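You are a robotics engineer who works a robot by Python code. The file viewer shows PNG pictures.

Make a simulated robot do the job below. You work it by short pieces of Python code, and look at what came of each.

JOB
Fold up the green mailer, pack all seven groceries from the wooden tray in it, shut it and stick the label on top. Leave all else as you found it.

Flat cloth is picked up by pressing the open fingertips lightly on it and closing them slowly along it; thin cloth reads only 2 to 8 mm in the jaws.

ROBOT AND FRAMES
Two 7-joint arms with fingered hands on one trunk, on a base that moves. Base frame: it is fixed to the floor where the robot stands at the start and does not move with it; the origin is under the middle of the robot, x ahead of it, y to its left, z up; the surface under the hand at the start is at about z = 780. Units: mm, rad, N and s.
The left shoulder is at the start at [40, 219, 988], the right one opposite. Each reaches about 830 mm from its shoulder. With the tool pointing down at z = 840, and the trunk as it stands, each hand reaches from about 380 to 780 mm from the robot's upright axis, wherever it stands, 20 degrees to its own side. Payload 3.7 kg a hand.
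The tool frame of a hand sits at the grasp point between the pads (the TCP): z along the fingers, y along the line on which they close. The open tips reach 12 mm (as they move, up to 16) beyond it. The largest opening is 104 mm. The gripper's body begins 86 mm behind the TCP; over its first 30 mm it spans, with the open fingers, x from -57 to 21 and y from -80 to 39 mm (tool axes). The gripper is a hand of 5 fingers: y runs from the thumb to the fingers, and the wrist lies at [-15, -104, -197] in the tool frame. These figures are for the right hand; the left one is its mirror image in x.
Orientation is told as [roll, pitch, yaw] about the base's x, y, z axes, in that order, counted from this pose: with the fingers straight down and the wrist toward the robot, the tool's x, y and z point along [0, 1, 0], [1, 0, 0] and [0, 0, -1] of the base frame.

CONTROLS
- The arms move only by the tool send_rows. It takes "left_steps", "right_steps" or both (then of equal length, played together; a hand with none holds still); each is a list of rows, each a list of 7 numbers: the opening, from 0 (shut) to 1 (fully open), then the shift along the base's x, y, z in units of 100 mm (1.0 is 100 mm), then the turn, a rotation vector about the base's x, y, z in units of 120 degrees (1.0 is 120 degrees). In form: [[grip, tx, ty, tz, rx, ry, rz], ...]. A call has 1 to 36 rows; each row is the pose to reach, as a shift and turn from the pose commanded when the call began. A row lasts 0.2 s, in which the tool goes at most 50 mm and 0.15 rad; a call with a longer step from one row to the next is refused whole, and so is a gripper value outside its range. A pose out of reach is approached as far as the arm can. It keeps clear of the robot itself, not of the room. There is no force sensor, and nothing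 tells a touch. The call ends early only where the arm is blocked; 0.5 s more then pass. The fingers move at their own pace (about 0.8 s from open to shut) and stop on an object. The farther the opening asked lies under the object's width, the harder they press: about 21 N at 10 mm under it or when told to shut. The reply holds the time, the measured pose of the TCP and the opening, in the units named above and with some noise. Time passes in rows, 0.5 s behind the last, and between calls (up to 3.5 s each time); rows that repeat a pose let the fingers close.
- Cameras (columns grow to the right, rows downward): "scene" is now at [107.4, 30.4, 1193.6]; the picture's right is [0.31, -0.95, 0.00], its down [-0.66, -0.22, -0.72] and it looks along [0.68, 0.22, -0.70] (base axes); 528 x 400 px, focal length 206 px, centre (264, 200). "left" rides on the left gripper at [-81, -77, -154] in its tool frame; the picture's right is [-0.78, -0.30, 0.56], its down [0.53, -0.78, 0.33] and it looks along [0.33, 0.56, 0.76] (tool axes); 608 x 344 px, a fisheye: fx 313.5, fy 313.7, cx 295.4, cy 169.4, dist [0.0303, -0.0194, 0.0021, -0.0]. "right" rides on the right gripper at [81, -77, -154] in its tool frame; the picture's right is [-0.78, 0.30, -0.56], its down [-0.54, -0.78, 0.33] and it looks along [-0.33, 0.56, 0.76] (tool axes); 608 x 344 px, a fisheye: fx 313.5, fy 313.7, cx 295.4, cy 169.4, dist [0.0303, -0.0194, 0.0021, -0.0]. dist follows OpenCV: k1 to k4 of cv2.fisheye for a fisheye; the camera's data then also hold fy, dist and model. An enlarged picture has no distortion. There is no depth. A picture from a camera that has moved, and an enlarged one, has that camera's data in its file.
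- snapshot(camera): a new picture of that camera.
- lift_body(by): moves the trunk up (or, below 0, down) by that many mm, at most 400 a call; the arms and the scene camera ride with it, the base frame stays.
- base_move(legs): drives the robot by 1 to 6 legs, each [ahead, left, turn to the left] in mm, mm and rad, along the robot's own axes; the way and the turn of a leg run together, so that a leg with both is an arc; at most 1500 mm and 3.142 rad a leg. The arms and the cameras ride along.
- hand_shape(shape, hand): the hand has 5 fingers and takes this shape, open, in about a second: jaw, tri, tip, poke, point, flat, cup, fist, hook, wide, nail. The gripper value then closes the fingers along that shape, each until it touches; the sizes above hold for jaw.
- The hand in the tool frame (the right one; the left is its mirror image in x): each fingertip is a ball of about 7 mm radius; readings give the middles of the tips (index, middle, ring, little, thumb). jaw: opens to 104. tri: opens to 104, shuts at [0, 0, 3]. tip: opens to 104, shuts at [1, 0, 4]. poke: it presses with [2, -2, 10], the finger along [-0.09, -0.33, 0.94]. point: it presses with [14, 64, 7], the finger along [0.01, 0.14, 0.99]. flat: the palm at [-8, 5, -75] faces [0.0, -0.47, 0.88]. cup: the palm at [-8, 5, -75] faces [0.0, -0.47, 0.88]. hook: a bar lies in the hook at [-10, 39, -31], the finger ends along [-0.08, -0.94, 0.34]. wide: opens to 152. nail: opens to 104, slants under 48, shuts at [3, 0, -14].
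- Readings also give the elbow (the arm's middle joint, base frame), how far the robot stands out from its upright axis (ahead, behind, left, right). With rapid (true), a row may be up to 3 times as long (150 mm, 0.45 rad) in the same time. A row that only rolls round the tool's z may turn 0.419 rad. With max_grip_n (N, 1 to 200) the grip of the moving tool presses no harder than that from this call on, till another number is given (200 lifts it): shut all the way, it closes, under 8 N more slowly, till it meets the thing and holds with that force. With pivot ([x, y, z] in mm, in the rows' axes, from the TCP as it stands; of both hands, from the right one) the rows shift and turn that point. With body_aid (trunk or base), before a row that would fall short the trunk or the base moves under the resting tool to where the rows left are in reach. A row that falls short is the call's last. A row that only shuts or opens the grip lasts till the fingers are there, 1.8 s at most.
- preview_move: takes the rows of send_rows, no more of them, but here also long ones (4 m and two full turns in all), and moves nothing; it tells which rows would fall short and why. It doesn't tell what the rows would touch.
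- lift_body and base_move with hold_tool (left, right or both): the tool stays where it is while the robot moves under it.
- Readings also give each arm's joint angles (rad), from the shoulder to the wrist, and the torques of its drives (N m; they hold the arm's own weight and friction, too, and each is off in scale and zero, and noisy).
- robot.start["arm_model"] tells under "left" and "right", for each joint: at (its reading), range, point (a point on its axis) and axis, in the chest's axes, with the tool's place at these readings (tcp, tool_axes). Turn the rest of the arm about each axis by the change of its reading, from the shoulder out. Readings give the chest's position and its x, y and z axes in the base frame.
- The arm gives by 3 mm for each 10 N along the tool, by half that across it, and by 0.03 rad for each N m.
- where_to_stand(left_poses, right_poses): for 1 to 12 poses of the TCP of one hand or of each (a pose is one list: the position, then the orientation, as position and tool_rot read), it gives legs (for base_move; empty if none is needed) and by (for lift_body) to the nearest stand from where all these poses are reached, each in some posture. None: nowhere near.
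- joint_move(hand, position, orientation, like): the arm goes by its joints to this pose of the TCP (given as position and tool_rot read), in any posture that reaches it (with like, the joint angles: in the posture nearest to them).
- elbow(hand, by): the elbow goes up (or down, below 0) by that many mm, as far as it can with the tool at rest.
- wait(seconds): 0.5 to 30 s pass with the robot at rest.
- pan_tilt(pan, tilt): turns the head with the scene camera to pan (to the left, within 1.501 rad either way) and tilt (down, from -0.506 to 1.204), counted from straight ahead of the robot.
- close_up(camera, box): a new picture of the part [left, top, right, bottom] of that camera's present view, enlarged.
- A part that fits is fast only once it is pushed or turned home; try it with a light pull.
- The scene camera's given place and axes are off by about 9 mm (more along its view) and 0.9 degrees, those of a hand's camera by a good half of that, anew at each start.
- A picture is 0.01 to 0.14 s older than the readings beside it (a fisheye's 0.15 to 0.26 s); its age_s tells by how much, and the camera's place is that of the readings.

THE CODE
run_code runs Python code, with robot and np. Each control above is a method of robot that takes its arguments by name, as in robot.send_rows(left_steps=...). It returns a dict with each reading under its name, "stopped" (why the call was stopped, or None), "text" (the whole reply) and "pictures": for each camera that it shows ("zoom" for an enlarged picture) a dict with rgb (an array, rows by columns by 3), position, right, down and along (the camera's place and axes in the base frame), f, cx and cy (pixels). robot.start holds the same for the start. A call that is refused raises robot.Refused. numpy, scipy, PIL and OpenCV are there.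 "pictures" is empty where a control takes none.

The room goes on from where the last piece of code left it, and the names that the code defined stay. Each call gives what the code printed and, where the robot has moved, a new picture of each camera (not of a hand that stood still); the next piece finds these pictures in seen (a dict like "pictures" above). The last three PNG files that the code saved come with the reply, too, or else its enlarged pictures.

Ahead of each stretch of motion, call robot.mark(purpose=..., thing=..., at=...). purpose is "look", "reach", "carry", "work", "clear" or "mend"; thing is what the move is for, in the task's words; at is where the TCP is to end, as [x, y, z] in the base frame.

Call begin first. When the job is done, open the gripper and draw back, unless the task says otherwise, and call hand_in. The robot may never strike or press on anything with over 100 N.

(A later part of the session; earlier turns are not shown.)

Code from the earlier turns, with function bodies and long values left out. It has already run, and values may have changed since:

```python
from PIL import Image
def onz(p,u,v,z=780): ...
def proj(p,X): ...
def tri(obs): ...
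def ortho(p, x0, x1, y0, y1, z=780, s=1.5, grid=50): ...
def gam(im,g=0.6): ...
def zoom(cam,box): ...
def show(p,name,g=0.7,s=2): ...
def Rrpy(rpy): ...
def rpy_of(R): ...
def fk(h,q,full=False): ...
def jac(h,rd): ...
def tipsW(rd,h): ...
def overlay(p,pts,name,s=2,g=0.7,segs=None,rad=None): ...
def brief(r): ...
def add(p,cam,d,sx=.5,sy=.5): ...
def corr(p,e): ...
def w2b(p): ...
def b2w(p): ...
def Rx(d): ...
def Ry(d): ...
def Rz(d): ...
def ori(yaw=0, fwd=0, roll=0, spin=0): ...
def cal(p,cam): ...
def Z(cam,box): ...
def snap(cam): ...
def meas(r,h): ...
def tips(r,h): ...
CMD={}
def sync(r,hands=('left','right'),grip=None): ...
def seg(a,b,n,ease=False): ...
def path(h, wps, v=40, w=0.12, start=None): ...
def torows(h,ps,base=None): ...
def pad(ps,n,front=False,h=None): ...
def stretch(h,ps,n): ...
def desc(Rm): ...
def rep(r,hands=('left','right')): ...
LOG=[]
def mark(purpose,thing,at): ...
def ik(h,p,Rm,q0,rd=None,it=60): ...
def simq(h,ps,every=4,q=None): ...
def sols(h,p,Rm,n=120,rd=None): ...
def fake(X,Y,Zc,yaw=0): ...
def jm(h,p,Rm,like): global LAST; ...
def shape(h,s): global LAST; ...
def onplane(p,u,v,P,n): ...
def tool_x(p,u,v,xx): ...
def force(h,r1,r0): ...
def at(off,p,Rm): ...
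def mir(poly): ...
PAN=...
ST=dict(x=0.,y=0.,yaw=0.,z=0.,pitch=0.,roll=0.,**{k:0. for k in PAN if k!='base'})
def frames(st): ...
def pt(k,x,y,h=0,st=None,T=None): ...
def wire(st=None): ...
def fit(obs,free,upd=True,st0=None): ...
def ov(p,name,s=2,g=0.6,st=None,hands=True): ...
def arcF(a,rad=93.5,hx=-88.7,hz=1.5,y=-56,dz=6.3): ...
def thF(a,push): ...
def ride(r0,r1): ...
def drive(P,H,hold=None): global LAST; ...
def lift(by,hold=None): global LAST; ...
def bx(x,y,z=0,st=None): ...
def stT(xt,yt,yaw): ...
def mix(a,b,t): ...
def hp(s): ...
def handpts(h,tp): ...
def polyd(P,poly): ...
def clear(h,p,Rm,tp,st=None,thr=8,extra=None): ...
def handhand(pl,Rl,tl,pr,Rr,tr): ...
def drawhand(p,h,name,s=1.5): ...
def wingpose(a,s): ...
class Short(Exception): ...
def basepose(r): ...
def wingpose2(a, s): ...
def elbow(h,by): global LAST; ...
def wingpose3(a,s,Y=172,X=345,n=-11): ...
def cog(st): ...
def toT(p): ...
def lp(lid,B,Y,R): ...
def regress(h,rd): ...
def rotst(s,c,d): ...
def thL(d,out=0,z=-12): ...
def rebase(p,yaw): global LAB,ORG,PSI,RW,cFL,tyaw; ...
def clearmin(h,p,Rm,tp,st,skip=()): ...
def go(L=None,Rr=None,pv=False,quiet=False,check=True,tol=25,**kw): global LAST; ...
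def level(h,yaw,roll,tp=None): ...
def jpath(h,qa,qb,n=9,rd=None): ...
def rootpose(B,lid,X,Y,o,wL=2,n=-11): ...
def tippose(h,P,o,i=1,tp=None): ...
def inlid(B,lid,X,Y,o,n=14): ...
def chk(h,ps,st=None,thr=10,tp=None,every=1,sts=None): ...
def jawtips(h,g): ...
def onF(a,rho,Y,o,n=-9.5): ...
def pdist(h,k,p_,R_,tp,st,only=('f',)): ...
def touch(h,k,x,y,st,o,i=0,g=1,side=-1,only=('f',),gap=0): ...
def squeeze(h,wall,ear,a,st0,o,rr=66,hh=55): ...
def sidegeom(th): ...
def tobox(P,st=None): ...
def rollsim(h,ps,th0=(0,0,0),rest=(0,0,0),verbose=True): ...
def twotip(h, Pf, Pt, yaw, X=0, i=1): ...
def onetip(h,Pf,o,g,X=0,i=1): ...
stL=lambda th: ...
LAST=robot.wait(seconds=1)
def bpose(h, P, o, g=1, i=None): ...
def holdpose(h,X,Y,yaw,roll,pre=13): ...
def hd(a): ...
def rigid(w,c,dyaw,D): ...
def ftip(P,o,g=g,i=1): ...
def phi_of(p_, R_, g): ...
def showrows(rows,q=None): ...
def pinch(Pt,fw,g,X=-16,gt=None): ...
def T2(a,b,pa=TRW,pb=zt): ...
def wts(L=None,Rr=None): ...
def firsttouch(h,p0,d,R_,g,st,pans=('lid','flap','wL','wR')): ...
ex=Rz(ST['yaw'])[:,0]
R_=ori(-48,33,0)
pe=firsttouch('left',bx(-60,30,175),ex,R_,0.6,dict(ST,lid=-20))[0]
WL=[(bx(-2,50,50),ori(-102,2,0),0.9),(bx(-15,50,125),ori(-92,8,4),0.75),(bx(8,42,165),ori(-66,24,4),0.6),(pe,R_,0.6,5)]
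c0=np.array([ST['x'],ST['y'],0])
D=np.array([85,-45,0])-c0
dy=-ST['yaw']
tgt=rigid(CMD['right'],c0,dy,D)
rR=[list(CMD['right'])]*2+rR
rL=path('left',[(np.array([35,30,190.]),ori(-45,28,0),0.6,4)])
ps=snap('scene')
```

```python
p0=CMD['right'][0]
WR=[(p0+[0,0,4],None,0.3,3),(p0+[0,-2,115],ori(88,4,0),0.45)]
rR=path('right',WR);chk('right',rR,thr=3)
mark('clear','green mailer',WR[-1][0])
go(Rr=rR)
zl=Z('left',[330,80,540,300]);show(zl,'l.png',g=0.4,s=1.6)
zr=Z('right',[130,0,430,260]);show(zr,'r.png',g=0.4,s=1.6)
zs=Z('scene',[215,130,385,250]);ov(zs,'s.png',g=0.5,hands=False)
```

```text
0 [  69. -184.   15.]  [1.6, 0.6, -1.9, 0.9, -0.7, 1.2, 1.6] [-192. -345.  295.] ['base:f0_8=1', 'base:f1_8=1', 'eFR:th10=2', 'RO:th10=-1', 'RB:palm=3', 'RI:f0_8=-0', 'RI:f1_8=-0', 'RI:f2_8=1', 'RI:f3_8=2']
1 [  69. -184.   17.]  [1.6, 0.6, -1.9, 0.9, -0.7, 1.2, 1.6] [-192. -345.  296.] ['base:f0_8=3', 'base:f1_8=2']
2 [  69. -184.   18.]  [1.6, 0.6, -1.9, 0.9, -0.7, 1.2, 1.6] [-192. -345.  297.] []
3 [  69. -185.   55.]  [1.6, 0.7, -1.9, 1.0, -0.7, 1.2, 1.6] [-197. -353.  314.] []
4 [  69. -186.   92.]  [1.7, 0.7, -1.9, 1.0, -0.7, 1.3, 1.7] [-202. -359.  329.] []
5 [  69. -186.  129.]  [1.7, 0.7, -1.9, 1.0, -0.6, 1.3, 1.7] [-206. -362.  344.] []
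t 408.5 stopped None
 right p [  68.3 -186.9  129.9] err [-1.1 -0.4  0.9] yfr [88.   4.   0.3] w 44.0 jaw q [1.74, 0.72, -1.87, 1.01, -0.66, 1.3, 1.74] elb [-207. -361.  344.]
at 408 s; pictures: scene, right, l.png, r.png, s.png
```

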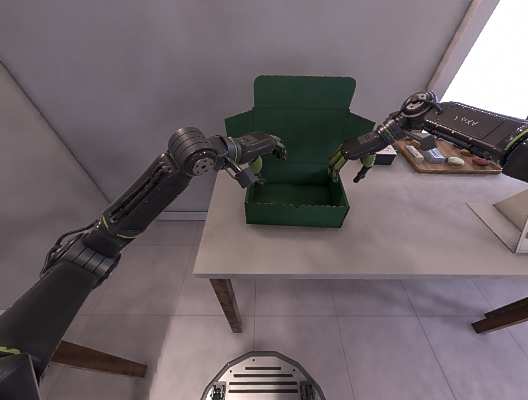

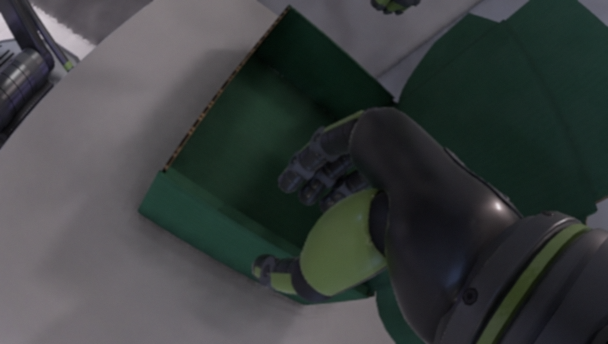

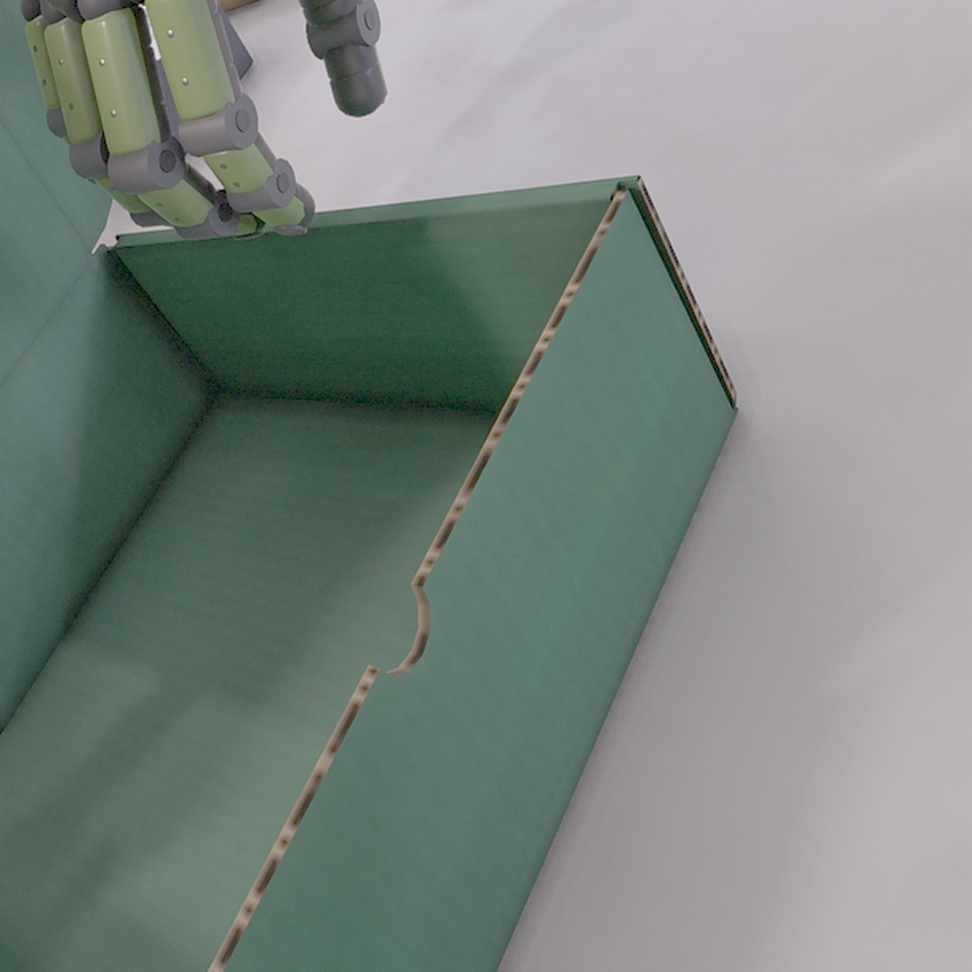

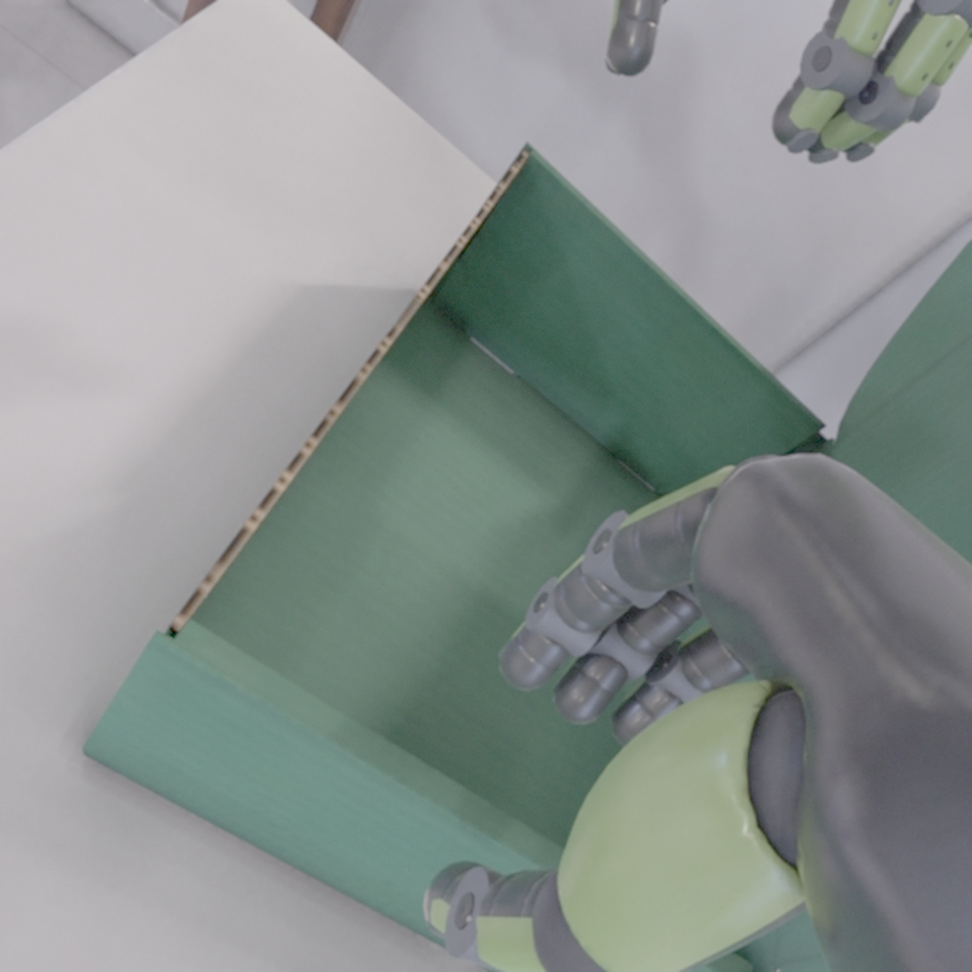

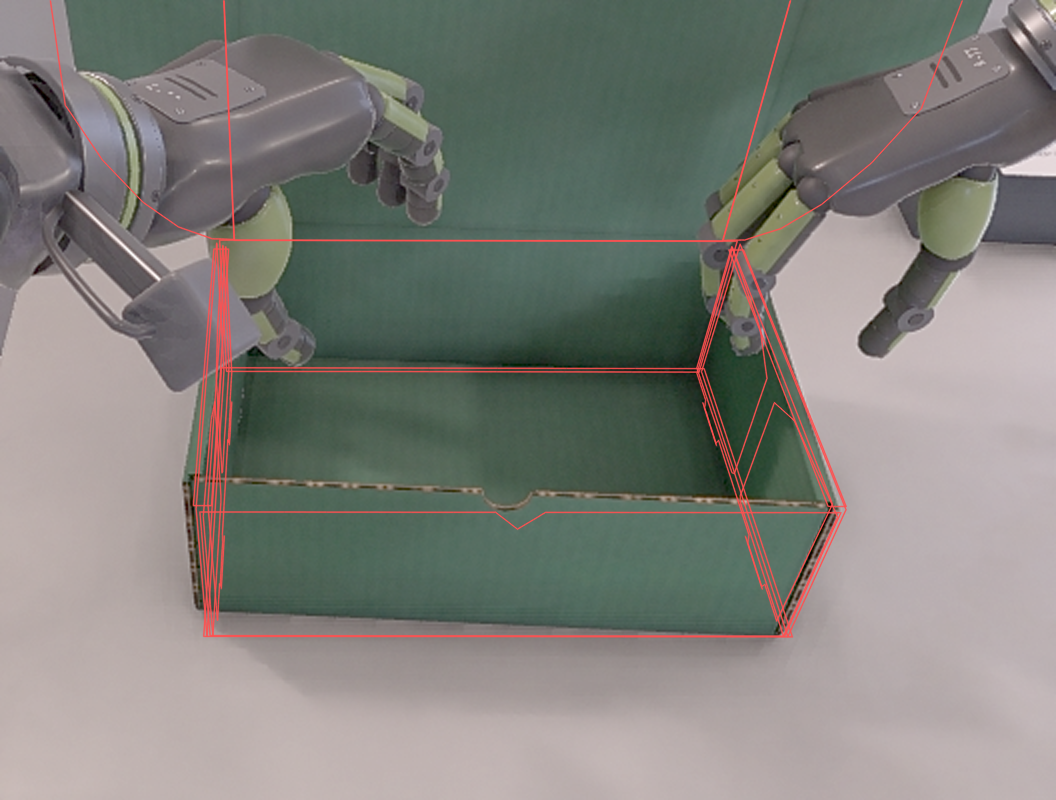

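```python
z1=Z('right',[255,60,345,150]);show(z1,'r.png',g=0.35,s=1.6)
z2=Z('left',[370,135,450,205]);show(z2,'l.png',g=0.3,s=1.6)
fit([(zs,2,{'FLc':(203,609),'FRc':(778,634),'FWl':(194,479),'FWr':(828,505),'notchL':(483,490),'notchR':(533,493)}),(zl,1.6,{'FRc':(733,408),'FWr':(620,192),'notchR':(418,583),'notchL':(372,668)})],['x','y','yaw','F'])
```

```text
{'x': 93.6, 'y': -47.5, 'yaw': -3.2, 'F': 91.4} res {'FLc': 1.2, 'FRc': 3.3, 'FWl': 1.0, 'FWr': 2.6, 'notchL': 1.6, 'notchR': 3.2}
at 408 s; pictures: r.png, l.png
```

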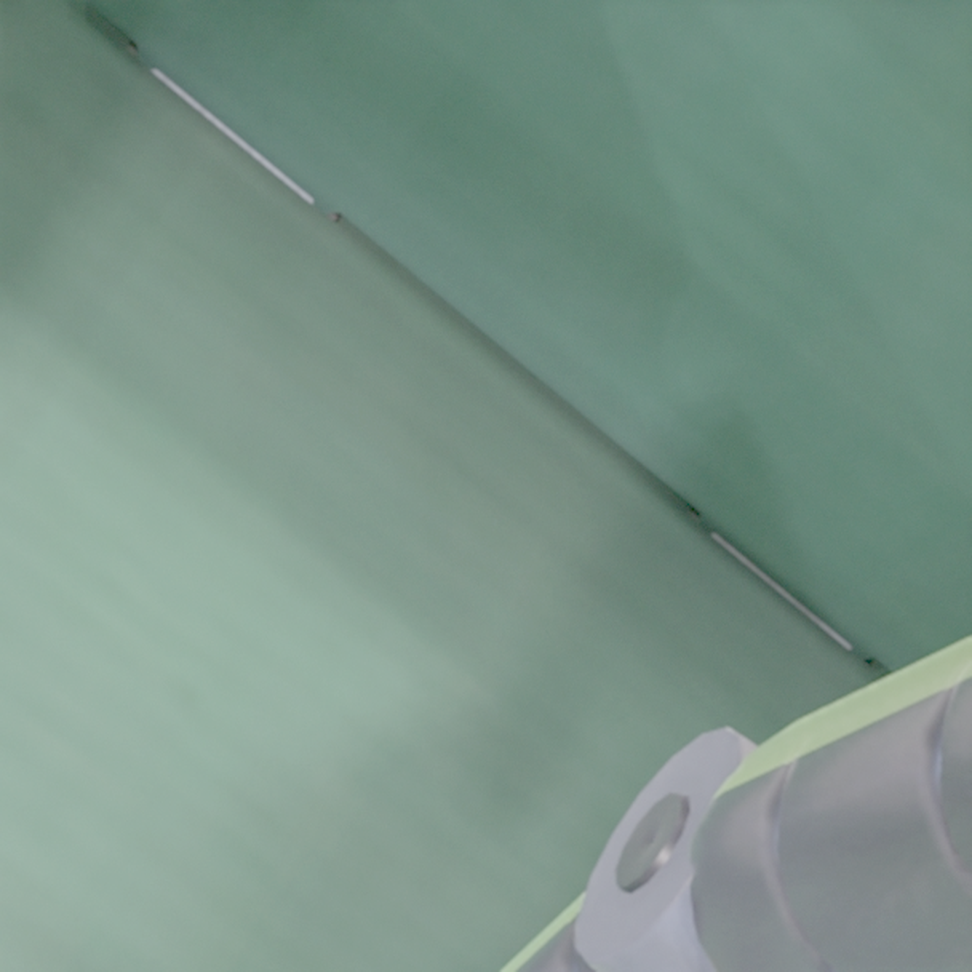

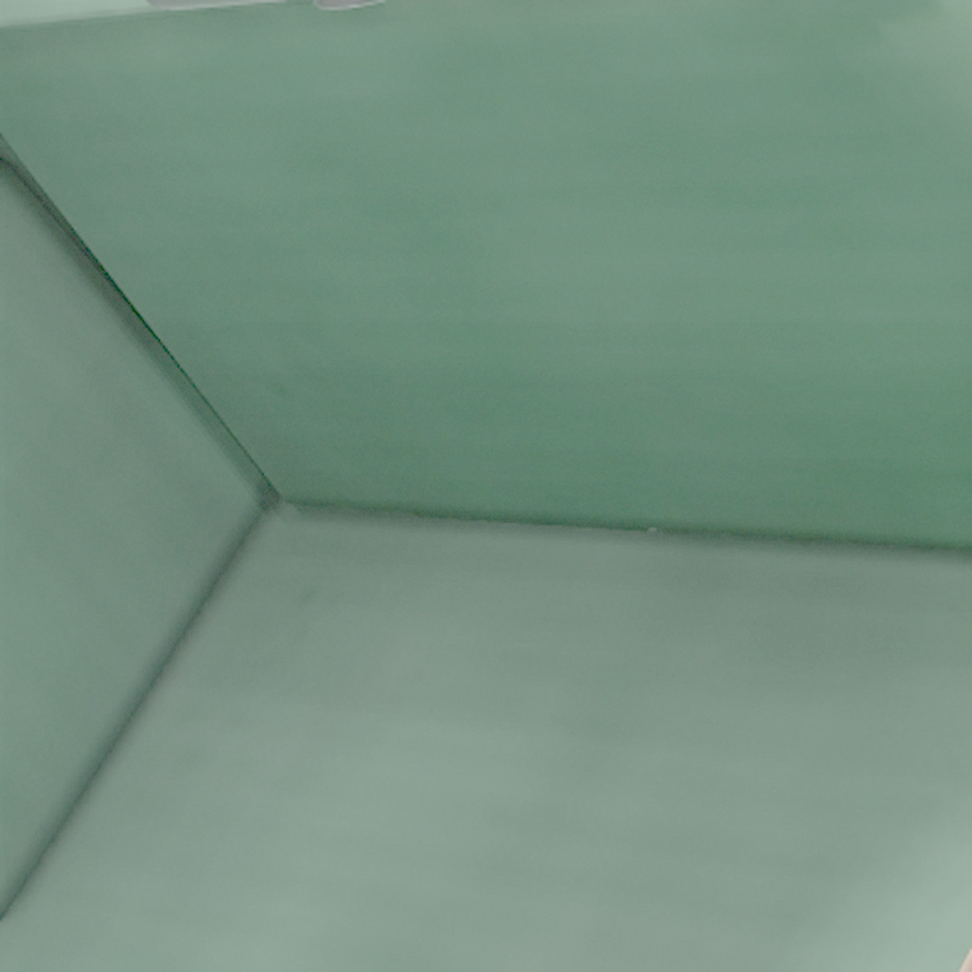

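```python
ims=[]
for r in LOG:
    if 266<r['time']<292:
        pics=r.get('pictures') or {}
        print(r['time'],{k:v['rgb'].shape for k,v in pics.items()})
for k in ['zr2','zr3','w3','a1','G5','z2','h1','h2','n1','n2','n3','n4']:
    v=globals()[k];print(k,v['position'].round(),round(v['f']),v['rgb'].shape)
row=[Image.fromarray(gam(globals()[k]['rgb'],0.4)).resize((608,608)) for k in ['zr2','zr3']]
im=Image.new('RGB',(1216,608));[im.paste(a,(608*i,0)) for i,a in enumerate(row)];im.save('a.png')
```

```text
267.6 {}
270.5 {}
274.9 {}
278.8 {}
281.5 {}
288.7 {}
290.4 {}
291.8 {}
zr2 [-265. -250.  234.] 1161 (608, 608, 3)
zr3 [ -40. -131.  172.] 497 (608, 608, 3)
w3 [-483.  118.  511.] 1207 (400, 528, 3)
a1 [-519.  108.  510.] 823 (400, 528, 3)
G5 [-484.    7.  508.] 1234 (400, 528, 3)
z2 [-135.   63.  296.] 2071 (608, 608, 3)
h1 [-245.   81.   49.] 432 (608, 608, 3)
h2 [-116.  238.  290.] 417 (608, 608, 3)
n1 [-454.  125.  198.] 475 (608, 608, 3)
n2 [-113.  130.  172.] 142 (608, 608, 3)
n3 [-111.  131.  171.] 912 (608, 608, 3)
n4 [-250.   16.  166.] 1760 (608, 608, 3)
at 408 s; pictures: a.png
```

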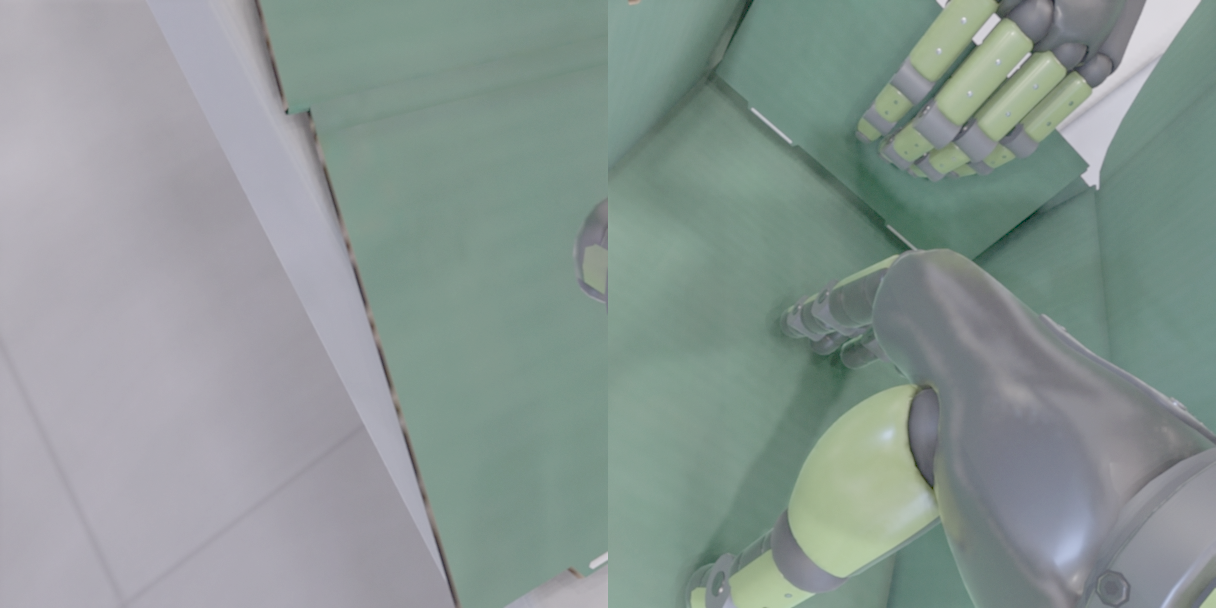

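```python
ST['lid']=1;R_=ori(hd(-90),0,0)
WL=[(bx(-18,141,135),ori(hd(-85),3,0),0.45),(bx(-16,141,26),R_,0.36),(bx(-16,141,26),R_,0,4)]
rL=path('left',WL);chk('left',rL[:-4],thr=3,every=2)
print(handhand(*rL[1][:2],jawtips('left',.6),*CMD['right'][:2],jawtips('right',.45)))
mark('reach','left side wall of the green mailer',WL[-1][0])
go(L=rL,quiet=True);print(LAST['left_grip_width'],[tobox(t).round(1).tolist() for t in tips(LAST,'left')])
za=Z('right',[255,60,345,150])
mark('work','left side wall of the green mailer',bx(-16,141,13))
r0=LAST;rL=path('left',[(bx(-16,141,-8),R_,0,6)]);rL=pad(rL,7)
go(L=rL,tol=40,max_grip_n=10);print([tobox(t).round(1).tolist() for t in tips(LAST,'left')],force('left',LAST,r0))
zb=Z('right',[255,60,345,150]);show(za,'a.png',g=0.35,s=1.4);show(zb,'b.png',g=0.35,s=1.4)
```

```text
0 [ 41.  38. 183.]  [1.0, 0.4, -0.8, 1.8, 0.9, -1.1, 0.2] [-201.  393.  166.] []
2 [ 53.  54. 169.]  [1.1, 0.4, -0.8, 1.6, 1.2, -1.1, -0.2] [-191.  394.  188.] []
4 [ 65.  70. 156.]  [1.2, 0.4, -0.8, 1.4, 1.4, -1.2, -0.5] [-177.  381.  207.] []
6 [ 77.  86. 142.]  [1.3, 0.3, -0.9, 1.2, 1.6, -1.4, -0.8] [-162.  356.  229.] []
8 [84. 94. 99.]  [1.3, 0.3, -0.9, 1.0, 1.6, -1.5, -1.0] [-156.  335.  228.] []
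10 [86. 94. 26.]  [1.2, 0.2, -1.0, 0.8, 1.5, -1.4, -1.2] [-161.  318.  204.] []
(136, 'f0_8', 'f1_3')
13.6 [[-20.1, 127.2, 22.9], [-3.7, 126.1, 24.3], [13.8, 126.5, 26.5], [27.6, 126.0, 38.8], [-15.5, 147.2, 26.3]]
t 414.9 stopped None
 left p [88.  89.6 13.3] err [ 2.5 -4.6 21.3] yfr [-93.2   1.    1.2] w 11.6 jaw q [1.18, 0.18, -0.94, 0.79, 1.52, -1.38, -1.22] elb [-163.  314.  198.]
[[-18.9, 127.3, 9.9], [-2.0, 125.0, 10.4], [14.2, 125.9, 14.0], [30.0, 126.0, 26.2], [-14.9, 146.4, 11.4]] [ -1.4  -0.6 -30.9]
at 415 s; pictures: scene, left, a.png, b.png
```

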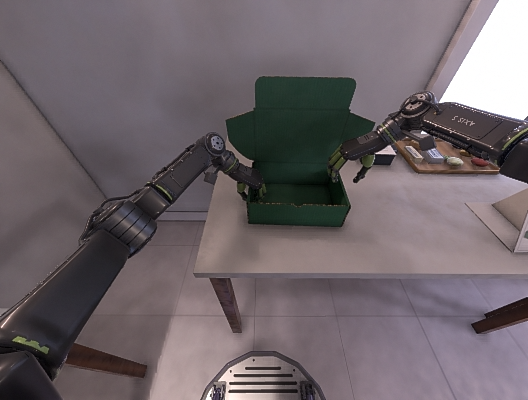

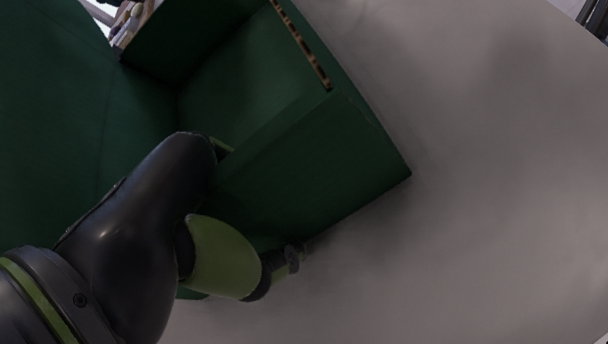

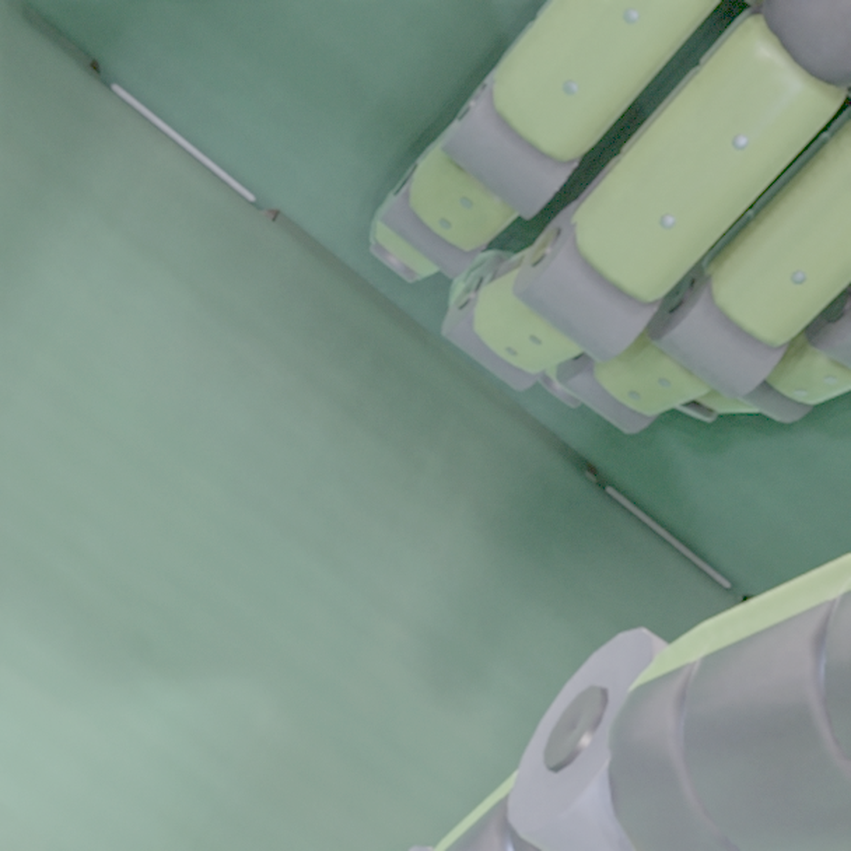

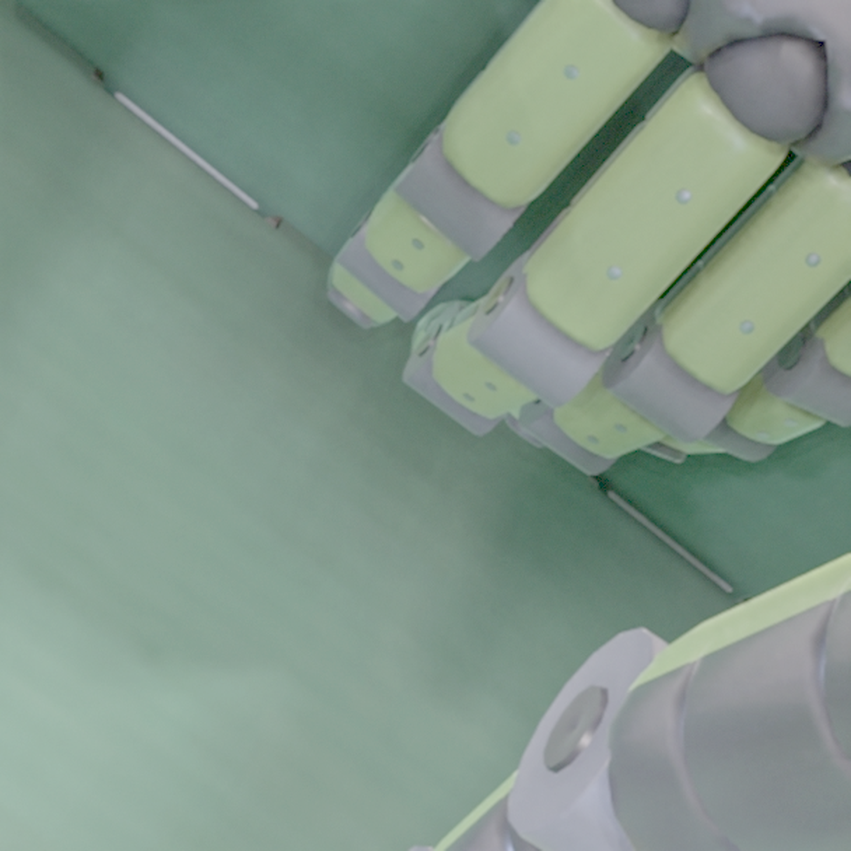

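```python
Yw=139
WL=[(bx(-14,Yw,20),ori(hd(-90),4,0),0.22,2),(bx(-14,Yw,34),ori(hd(-90),14,0),0.22,3),(bx(-14,Yw+2,34),ori(hd(-90),17,0),0,5)]
rL=path('left',WL)
go(L=rL,quiet=True,max_grip_n=200);print(LAST['left_grip_width'],[tobox(t).round(1).tolist() for t in tips(LAST,'left')])
za=Z('right',[255,60,345,150]);r0=LAST
rL=path('left',[(bx(-14,Yw+2,24),ori(hd(-90),-3,0),0,6),(bx(-14,Yw+2,2),ori(hd(-90),-3,0),0,4)])
go(L=rL,tol=40);print([tobox(t).round(1).tolist() for t in tips(LAST,'left')],force('left',LAST,r0))
zb=Z('right',[255,60,345,150]);show(za,'a.png',g=0.35,s=1.4);show(zb,'b.png',g=0.35,s=1.4)
```

```text
9.9 [[-19.4, 131.2, 33.0], [-3.0, 130.5, 34.0], [14.5, 132.1, 35.3], [29.5, 132.2, 48.4], [-14.0, 149.7, 28.5]]
t 419.7 stopped None
 left p [89.2 92.4 15.5] err [ 1.7 -1.7 13.5] yfr [-93.4  -2.6   0.4] w 10.3 jaw q [1.2, 0.17, -0.98, 0.78, 1.49, -1.4, -1.18] elb [-160.  309.  205.]
[[-17.4, 130.0, 12.1], [-2.1, 129.3, 13.0], [14.5, 131.1, 15.8], [30.6, 125.5, 27.6], [-14.1, 147.4, 14.4]] [  5.1  -3.7 -22.1]
at 420 s; pictures: scene, left, a.png, b.png
```

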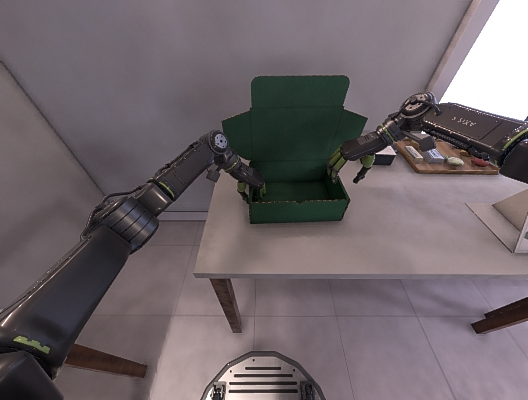

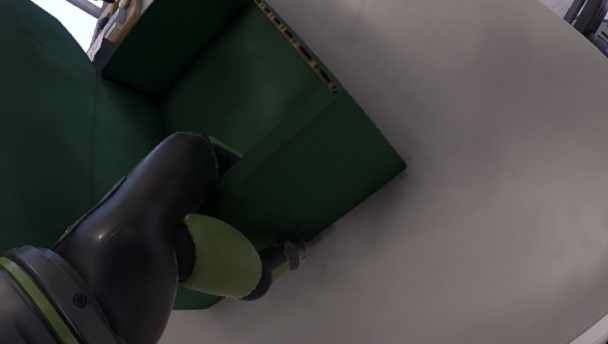

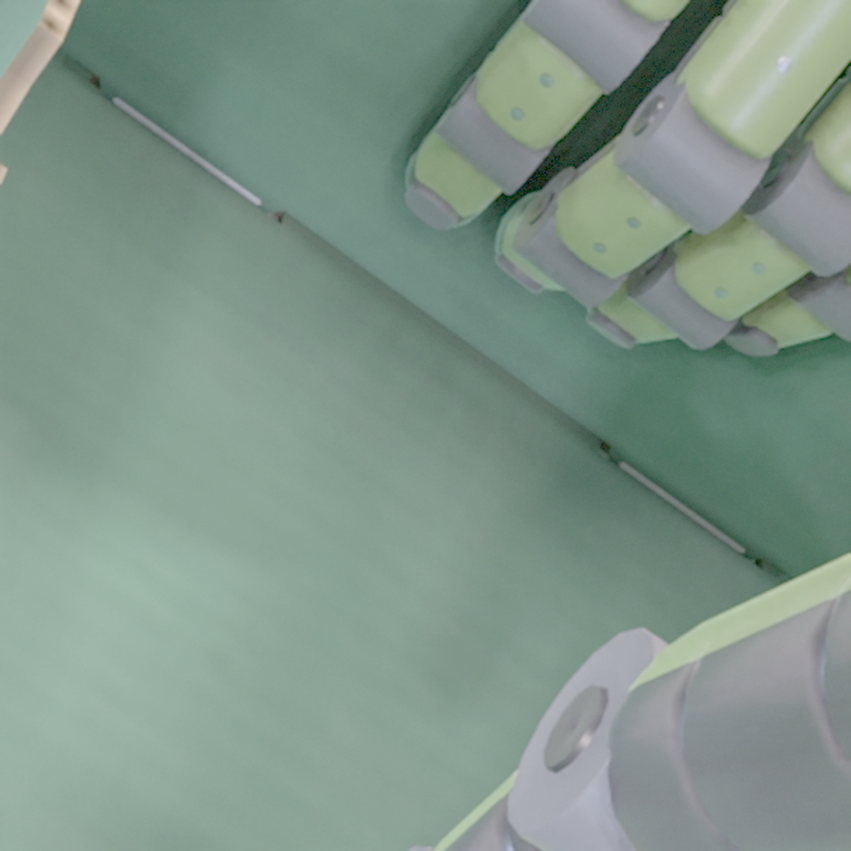

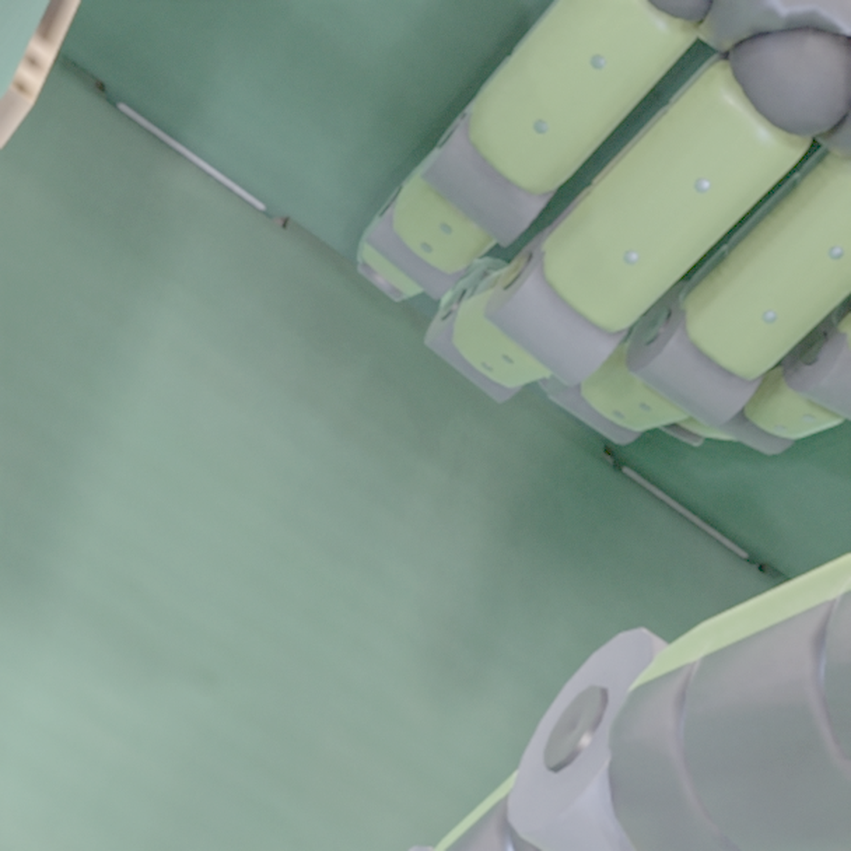

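```python
rL=path('left',[(bx(-14,Yw+1,21),ori(hd(-90),10,0),0,5)])
go(L=rL,quiet=True);print(LAST['left_grip_width'],meas(LAST,'left')[0],[tobox(t).round(1).tolist() for t in tips(LAST,'left')])
za=Z('right',[250,55,350,155]);r0=LAST
rL=path('left',[(bx(-14,Yw+1,-12),ori(hd(-90),9,0),0,6)]);rL=pad(rL,7)
go(L=rL,tol=45);print([tobox(t).round(1).tolist() for t in tips(LAST,'left')],force('left',LAST,r0))
zb=Z('right',[250,55,350,155]);show(za,'a.png',g=0.35,s=1.6);show(zb,'b.png',g=0.35,s=1.6)
```

```text
9.6 [87.7 92.8 21.1] [[-18.6, 127.5, 20.3], [-3.3, 129.4, 20.1], [14.1, 131.9, 22.8], [29.3, 128.7, 35.3], [-15.7, 147.2, 18.4]]
t 423.6 stopped None
 left p [88.5 92.4 13.6] err [ 1.  -0.7 25.6] yfr [-93.1   9.3   1. ] w 10.9 jaw q [1.13, 0.2, -0.85, 0.74, 1.6, -1.38, -1.32] elb [-167.  318.  190.]
[[-18.8, 128.6, 11.7], [-3.1, 129.8, 13.0], [13.9, 132.4, 15.8], [29.8, 128.3, 28.7], [-16.3, 146.7, 11.3]] [  6.4  -6.5 -36.9]
at 424 s; pictures: scene, left, a.png, b.png
```

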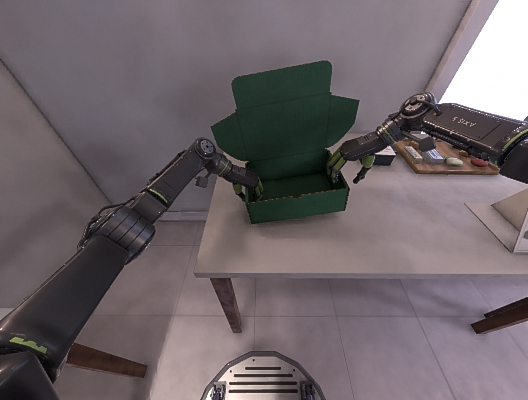

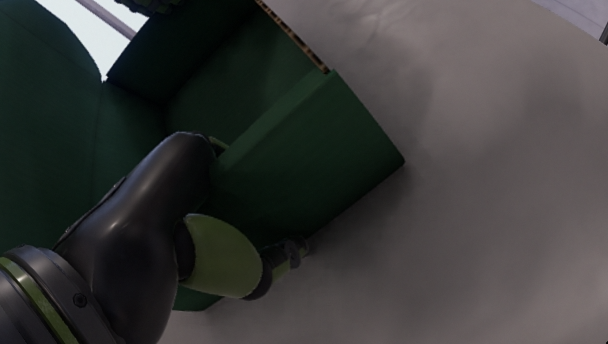

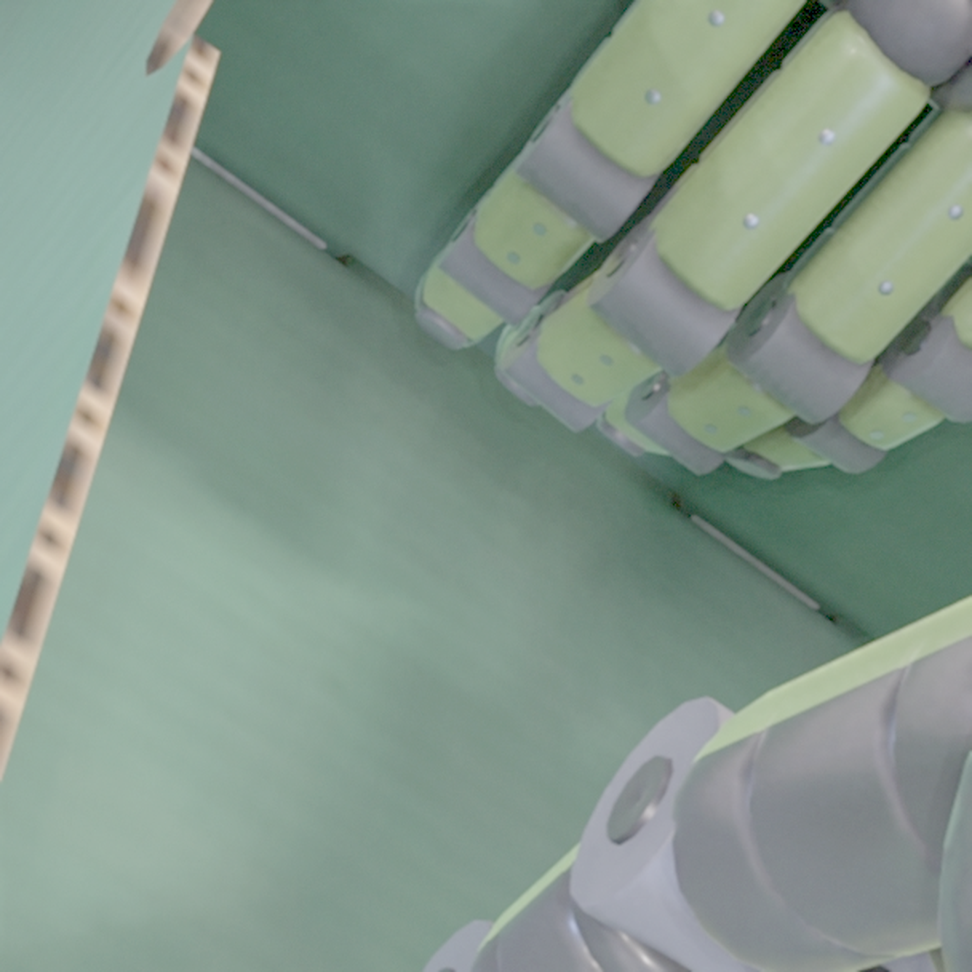

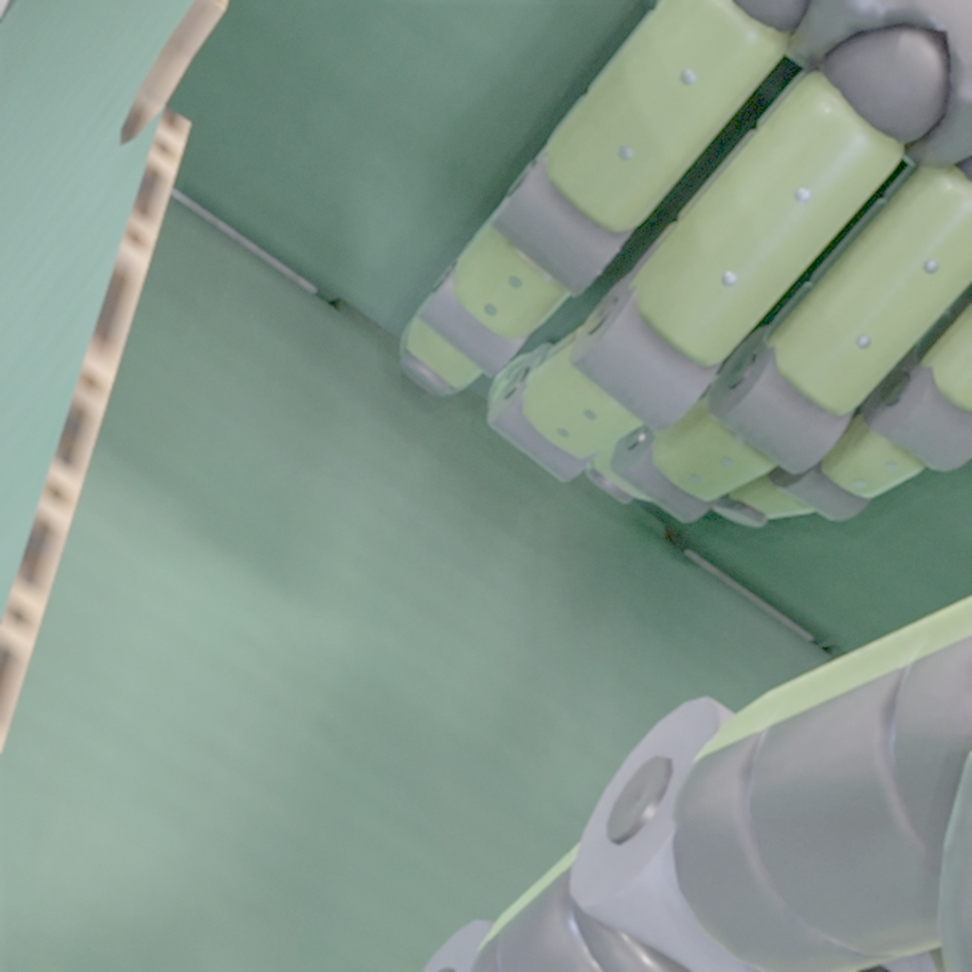

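```python
PK=np.array([2,-2,10.])
def poke(Pbox,o): R_=ori(*o);return at(PK,bx(*Pbox),R_),R_,0
LP=(bx(-14,Yw,18),ori(hd(-90),0,0),0)
for X in (-66,-72,-78):
  for o in [(15,22,0),(5,25,0),(25,25,0)]:
    w=poke((X,135,94),o);print(X,o,handhand(LP[0],LP[1],jawtips('left',0.1),w[0],w[1],jawtips('right',0)),clear('right',w[0],w[1],jawtips('right',0),thr=3))
WR=[(bx(-40,-60,165),ori(60,14,0),0),poke((-80,125,135),(15,24,0))]
rR=path('right',WR);chk('right',rR,thr=8,every=2)
print([handhand(LP[0],LP[1],jawtips('left',0.1),w[0],w[1],jawtips('right',0))[0] for w in rR])
```

```text
-66 (15, 22, 0) (7, 'palm', 'f2_8') ['LO:f0_8=1', 'LB:f0_8=-0', 'LB:th10=-2', 'LI:f0_8=2', 'LI:th10=-2']
-66 (5, 25, 0) (12, 'palm', 'f2_8') ['LO:f0_8=2', 'LB:f0_8=-0', 'LB:th10=-3', 'LI:f0_8=2', 'LI:th10=-4']
-66 (25, 25, 0) (3, 'palm', 'f2_8') ['LO:f0_8=1', 'LB:f0_8=-0', 'LB:th10=-1', 'LI:f0_8=2', 'LI:th10=-2']
-72 (15, 22, 0) (13, 'palm', 'f2_8') ['LO:f0_8=1', 'LB:f0_8=-0', 'LB:th10=-2', 'LI:f0_8=2', 'LI:th10=-2']
-72 (5, 25, 0) (18, 'palm', 'f2_8') ['LO:f0_8=2', 'LB:f0_8=-0', 'LB:th10=-3', 'LI:f0_8=2', 'LI:th10=-4']
-72 (25, 25, 0) (9, 'palm', 'f2_8') ['LO:f0_8=1', 'LB:f0_8=-0', 'LB:th10=-1', 'LI:f0_8=2', 'LI:th10=-2']
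-78 (15, 22, 0) (19, 'palm', 'f2_8') ['LO:f0_8=1', 'LB:f0_8=-0', 'LB:th10=-2', 'LI:f0_8=2', 'LI:th10=-2']
-78 (5, 25, 0) (24, 'palm', 'f2_8') ['F:th10=3', 'LO:f0_8=2', 'LB:f0_8=-0', 'LB:th10=-3', 'LI:f0_8=2', 'LI:th10=-4']
-78 (25, 25, 0) (15, 'palm', 'f2_8') ['LO:f0_8=1', 'LB:f0_8=-0', 'LB:th10=-1', 'LI:f0_8=2', 'LI:th10=-2']
0 [  66. -170.  136.]  [1.7, 0.7, -1.9, 1.1, -0.7, 1.2, 1.9] [-219. -372.  347.] []
2 [  58. -138.  151.]  [1.8, 0.8, -1.9, 1.4, -0.7, 0.9, 2.1] [-240. -392.  357.] []
4 [  50. -105.  165.]  [1.9, 0.9, -2.0, 1.6, -0.8, 0.6, 2.4] [-254. -401.  375.] []
6 [ 41. -52. 159.]  [2.2, 0.6, -2.5, 1.8, -0.9, 0.1, 3.0] [-247. -346.  463.] []
8 [ 32.   0. 154.]  [2.3, 0.4, -2.5, 2.0, 0.3, -0.4, 2.1] [-229. -286.  492.] []
10 [ 24.  53. 148.]  [2.3, 0.2, -2.4, 2.0, 0.5, -0.7, 2.2] [-210. -215.  497.] []
11 [ 19.  79. 145.]  [2.2, 0.1, -2.4, 2.0, 0.6, -0.9, 2.3] [-204. -175.  495.] []
[193, 182, 168, 156, 144, 120, 97, 76, 58, 44, 36, 35]
at 424 s; pictures: none, as the robot has not moved
```

```python
mark('work','left side wall of the green mailer',LP[0])
go(L=path('left',[(LP[0],LP[1],0,4)]),Rr=path('right',[(bx(-30,-110,155),ori(72,10,0),0.45)]),quiet=True)
mark('reach','top of the left side wall',poke((-74,135,120),(8,24,0))[0])
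shape('right','poke');rep(LAST)
TPK=np.array(LAST['right_fingertips'])
WR=[poke((-60,20,160),(40,18,0))[:2]+(1,),poke((-75,134,116),(8,24,0))[:2]+(1,)]
rR=path('right',WR);chk('right',rR,thr=8,every=2,tp=TPK)
print([handhand(LP[0],LP[1],jawtips('left',0.1),w[0],w[1],TPK)[0] for w in rR])
go(Rr=rR,pv=True);
```

```text
right poke 0.0 [[0.8, 6.4, 4.8], [-9.8, -3.0, -42.3], [-25.3, -7.6, -49.3], [-37.5, -8.7, -56.7], [11.4, 1.0, -37.4]]
t 426.5 stopped None
 left p [86.6 91.9 17.4] err [-0.9 -0.2 -0.6] yfr [-93.2  -0.1  -0.3] w 10.4 jaw q [1.18, 0.18, -0.93, 0.81, 1.5, -1.41, -1.18] elb [-164.  315.  201.]
 right p [  55.9 -156.3  154.4] err [-1.5 -0.7 -0.6] yfr [72.  10.1  0.2] w 0.0 poke q [1.84, 0.88, -1.93, 1.36, -0.67, 0.96, 2.06] elb [-246. -399.  362.]
0 [  53. -130.  158.]  [1.9, 0.9, -2.0, 1.5, -0.7, 0.8, 2.2] [-249. -404.  368.] []
2 [ 44. -78. 164.]  [2.1, 0.8, -2.2, 1.8, -1.0, 0.4, 2.8] [-250. -390.  412.] []
4 [ 35. -26. 170.] IK! [2.4, 0.5, -2.5, 1.9, 0.0, -0.1, 2.3] [-246. -303.  508.] []
6 [ 31.  19. 152.]  [2.3, 0.3, -2.5, 2.0, 0.4, -0.6, 2.1] [-215. -262.  496.] []
8 [ 26.  65. 135.]  [2.2, 0.1, -2.4, 2.0, 0.6, -0.9, 2.2] [-192. -189.  486.] []
9 [ 24.  88. 126.]  [2.2, -0.0, -2.4, 1.9, 0.7, -1.0, 2.3] [-186. -150.  476.] []
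[165, 143, 122, 103, 86, 66, 47, 33, 26, 26]
10 rows right hand would fall short: row 7, 8, 9, 10 (row 7: joint 5, 7 at its end (1 is at the shoulder); short by 13.0 mm and 0.07 rad; another posture of the arm reaches the last pose; with body_aid the robot looks for a place from which the rows are in reach)
at 427 s; pictures: scene, right, left
```

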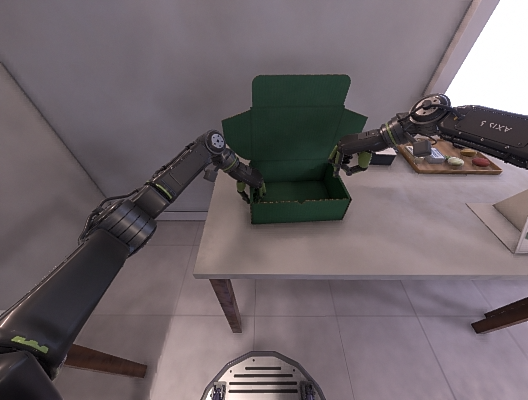

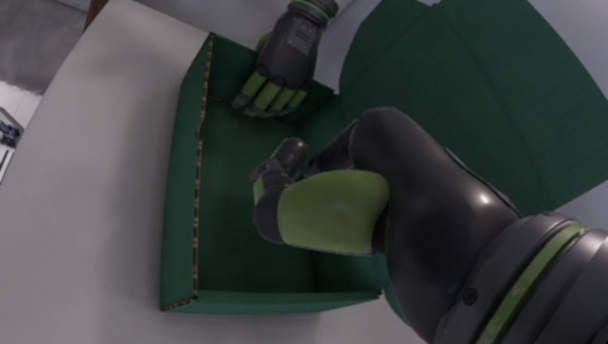

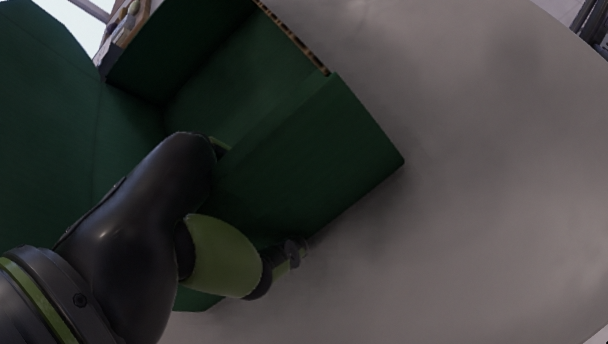

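```python
def pk(Pbox,o): R_=ori(*o);return at(TPK[0],bx(*Pbox),R_),R_,1
for mid in [[pk((-40,-80,170),(60,50,0)),pk((-70,40,160),(28,44,0))],[pk((-50,-90,170),(50,42,0)),pk((-75,40,155),(22,38,0))]]:
    WR=mid+[pk((-75,134,118),(10,26,0))]
    rR=path('right',WR);chk('right',rR,thr=8,every=3,tp=TPK)
    go(Rr=rR,pv=True)
```

```text
0 [  56. -152.  157.]  [1.8, 0.9, -1.9, 1.4, -0.6, 0.9, 2.0] [-254. -412.  348.] []
3 [  51. -142.  163.]  [1.6, 1.1, -1.7, 1.5, -0.4, 0.7, 1.8] [-287. -439.  309.] []
6 [  46. -132.  168.]  [1.2, 1.1, -1.4, 1.6, -0.0, 0.6, 1.4] [-314. -450.  261.] []
9 [ 30. -58. 163.]  [1.1, 1.1, -1.3, 2.1, 0.0, -0.3, 1.3] [-303. -440.  242.] []
12 [ 19.  16. 149.]  [1.1, 0.7, -1.4, 2.2, 0.0, -1.1, 1.3] [-228. -366.  208.] []
15 [ 19.  88. 120.]  [1.2, 0.3, -1.4, 2.0, 0.2, -1.5, 1.3] [-169. -246.  198.] []
16 rows every row is in reach

0 [  54. -153.  157.]  [1.8, 0.9, -1.9, 1.5, -0.7, 0.8, 2.1] [-259. -416.  352.] []
3 [  42. -146.  165.]  [1.7, 1.1, -1.8, 1.7, -0.5, 0.5, 2.0] [-308. -451.  320.] []
6 [  30. -114.  166.]  [1.6, 1.2, -1.8, 2.0, -0.4, -0.0, 1.9] [-325. -459.  308.] []
9 [ 18. -34. 158.]  [1.9, 0.8, -2.2, 2.2, -0.1, -0.8, 1.9] [-241. -396.  367.] []
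12 [ 17.  57. 131.]  [1.8, 0.4, -2.1, 2.1, 0.3, -1.3, 1.9] [-162. -268.  378.] []
13 [ 19.  88. 120.]  [1.8, 0.2, -2.0, 2.0, 0.5, -1.3, 1.9] [-150. -224.  374.] []
14 rows every row is in reach
at 427 s; pictures: scene
```

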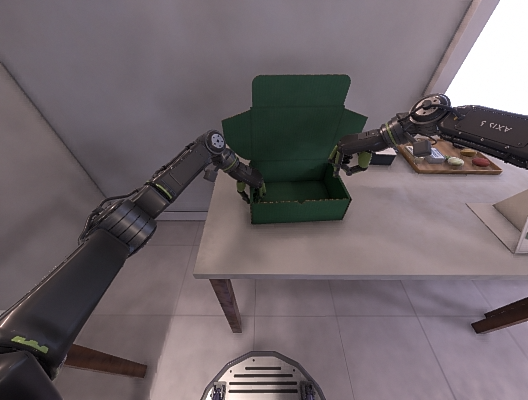

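```python
WR=[pk((-40,-80,170),(60,50,0)),pk((-70,40,160),(28,44,0)),pk((-75,135,113),(10,26,0))]
rR=path('right',WR);go(Rr=rR)
print(LAST['right_fingertips'],tobox(tips(LAST,'right')[0]),[tobox(t).round(1).tolist() for t in tips(LAST,'left')])
zl=Z('left',[230,0,420,190]);ov(zl,'l.png',s=1.4,g=0.45)
zs=Z('scene',[225,160,305,230]);ov(zs,'s.png',g=0.5)
```

```text
t 430.8 stopped None
 right p [ 19.2  88.8 114.9] err [ 0.5 -0.6  0.4] yfr [10.  26.1  0.1] w 0.0 poke q [1.2, 0.31, -1.4, 1.97, 0.18, -1.52, 1.34] elb [-173. -248.  202.]
[[2.6, 1.1, 2.8], [-8.7, -3.3, -47.1], [-25.0, -7.2, -55.0], [-37.4, -9.3, -62.2], [6.2, -2.4, -40.7]] [-80.4 134.9 112.9] [[-21.1, 129.3, 14.5], [-5.4, 130.3, 15.7], [13.1, 131.1, 19.5], [27.9, 126.3, 30.3], [-18.6, 147.2, 17.0]]
at 431 s; pictures: scene, right, l.png, s.png
```

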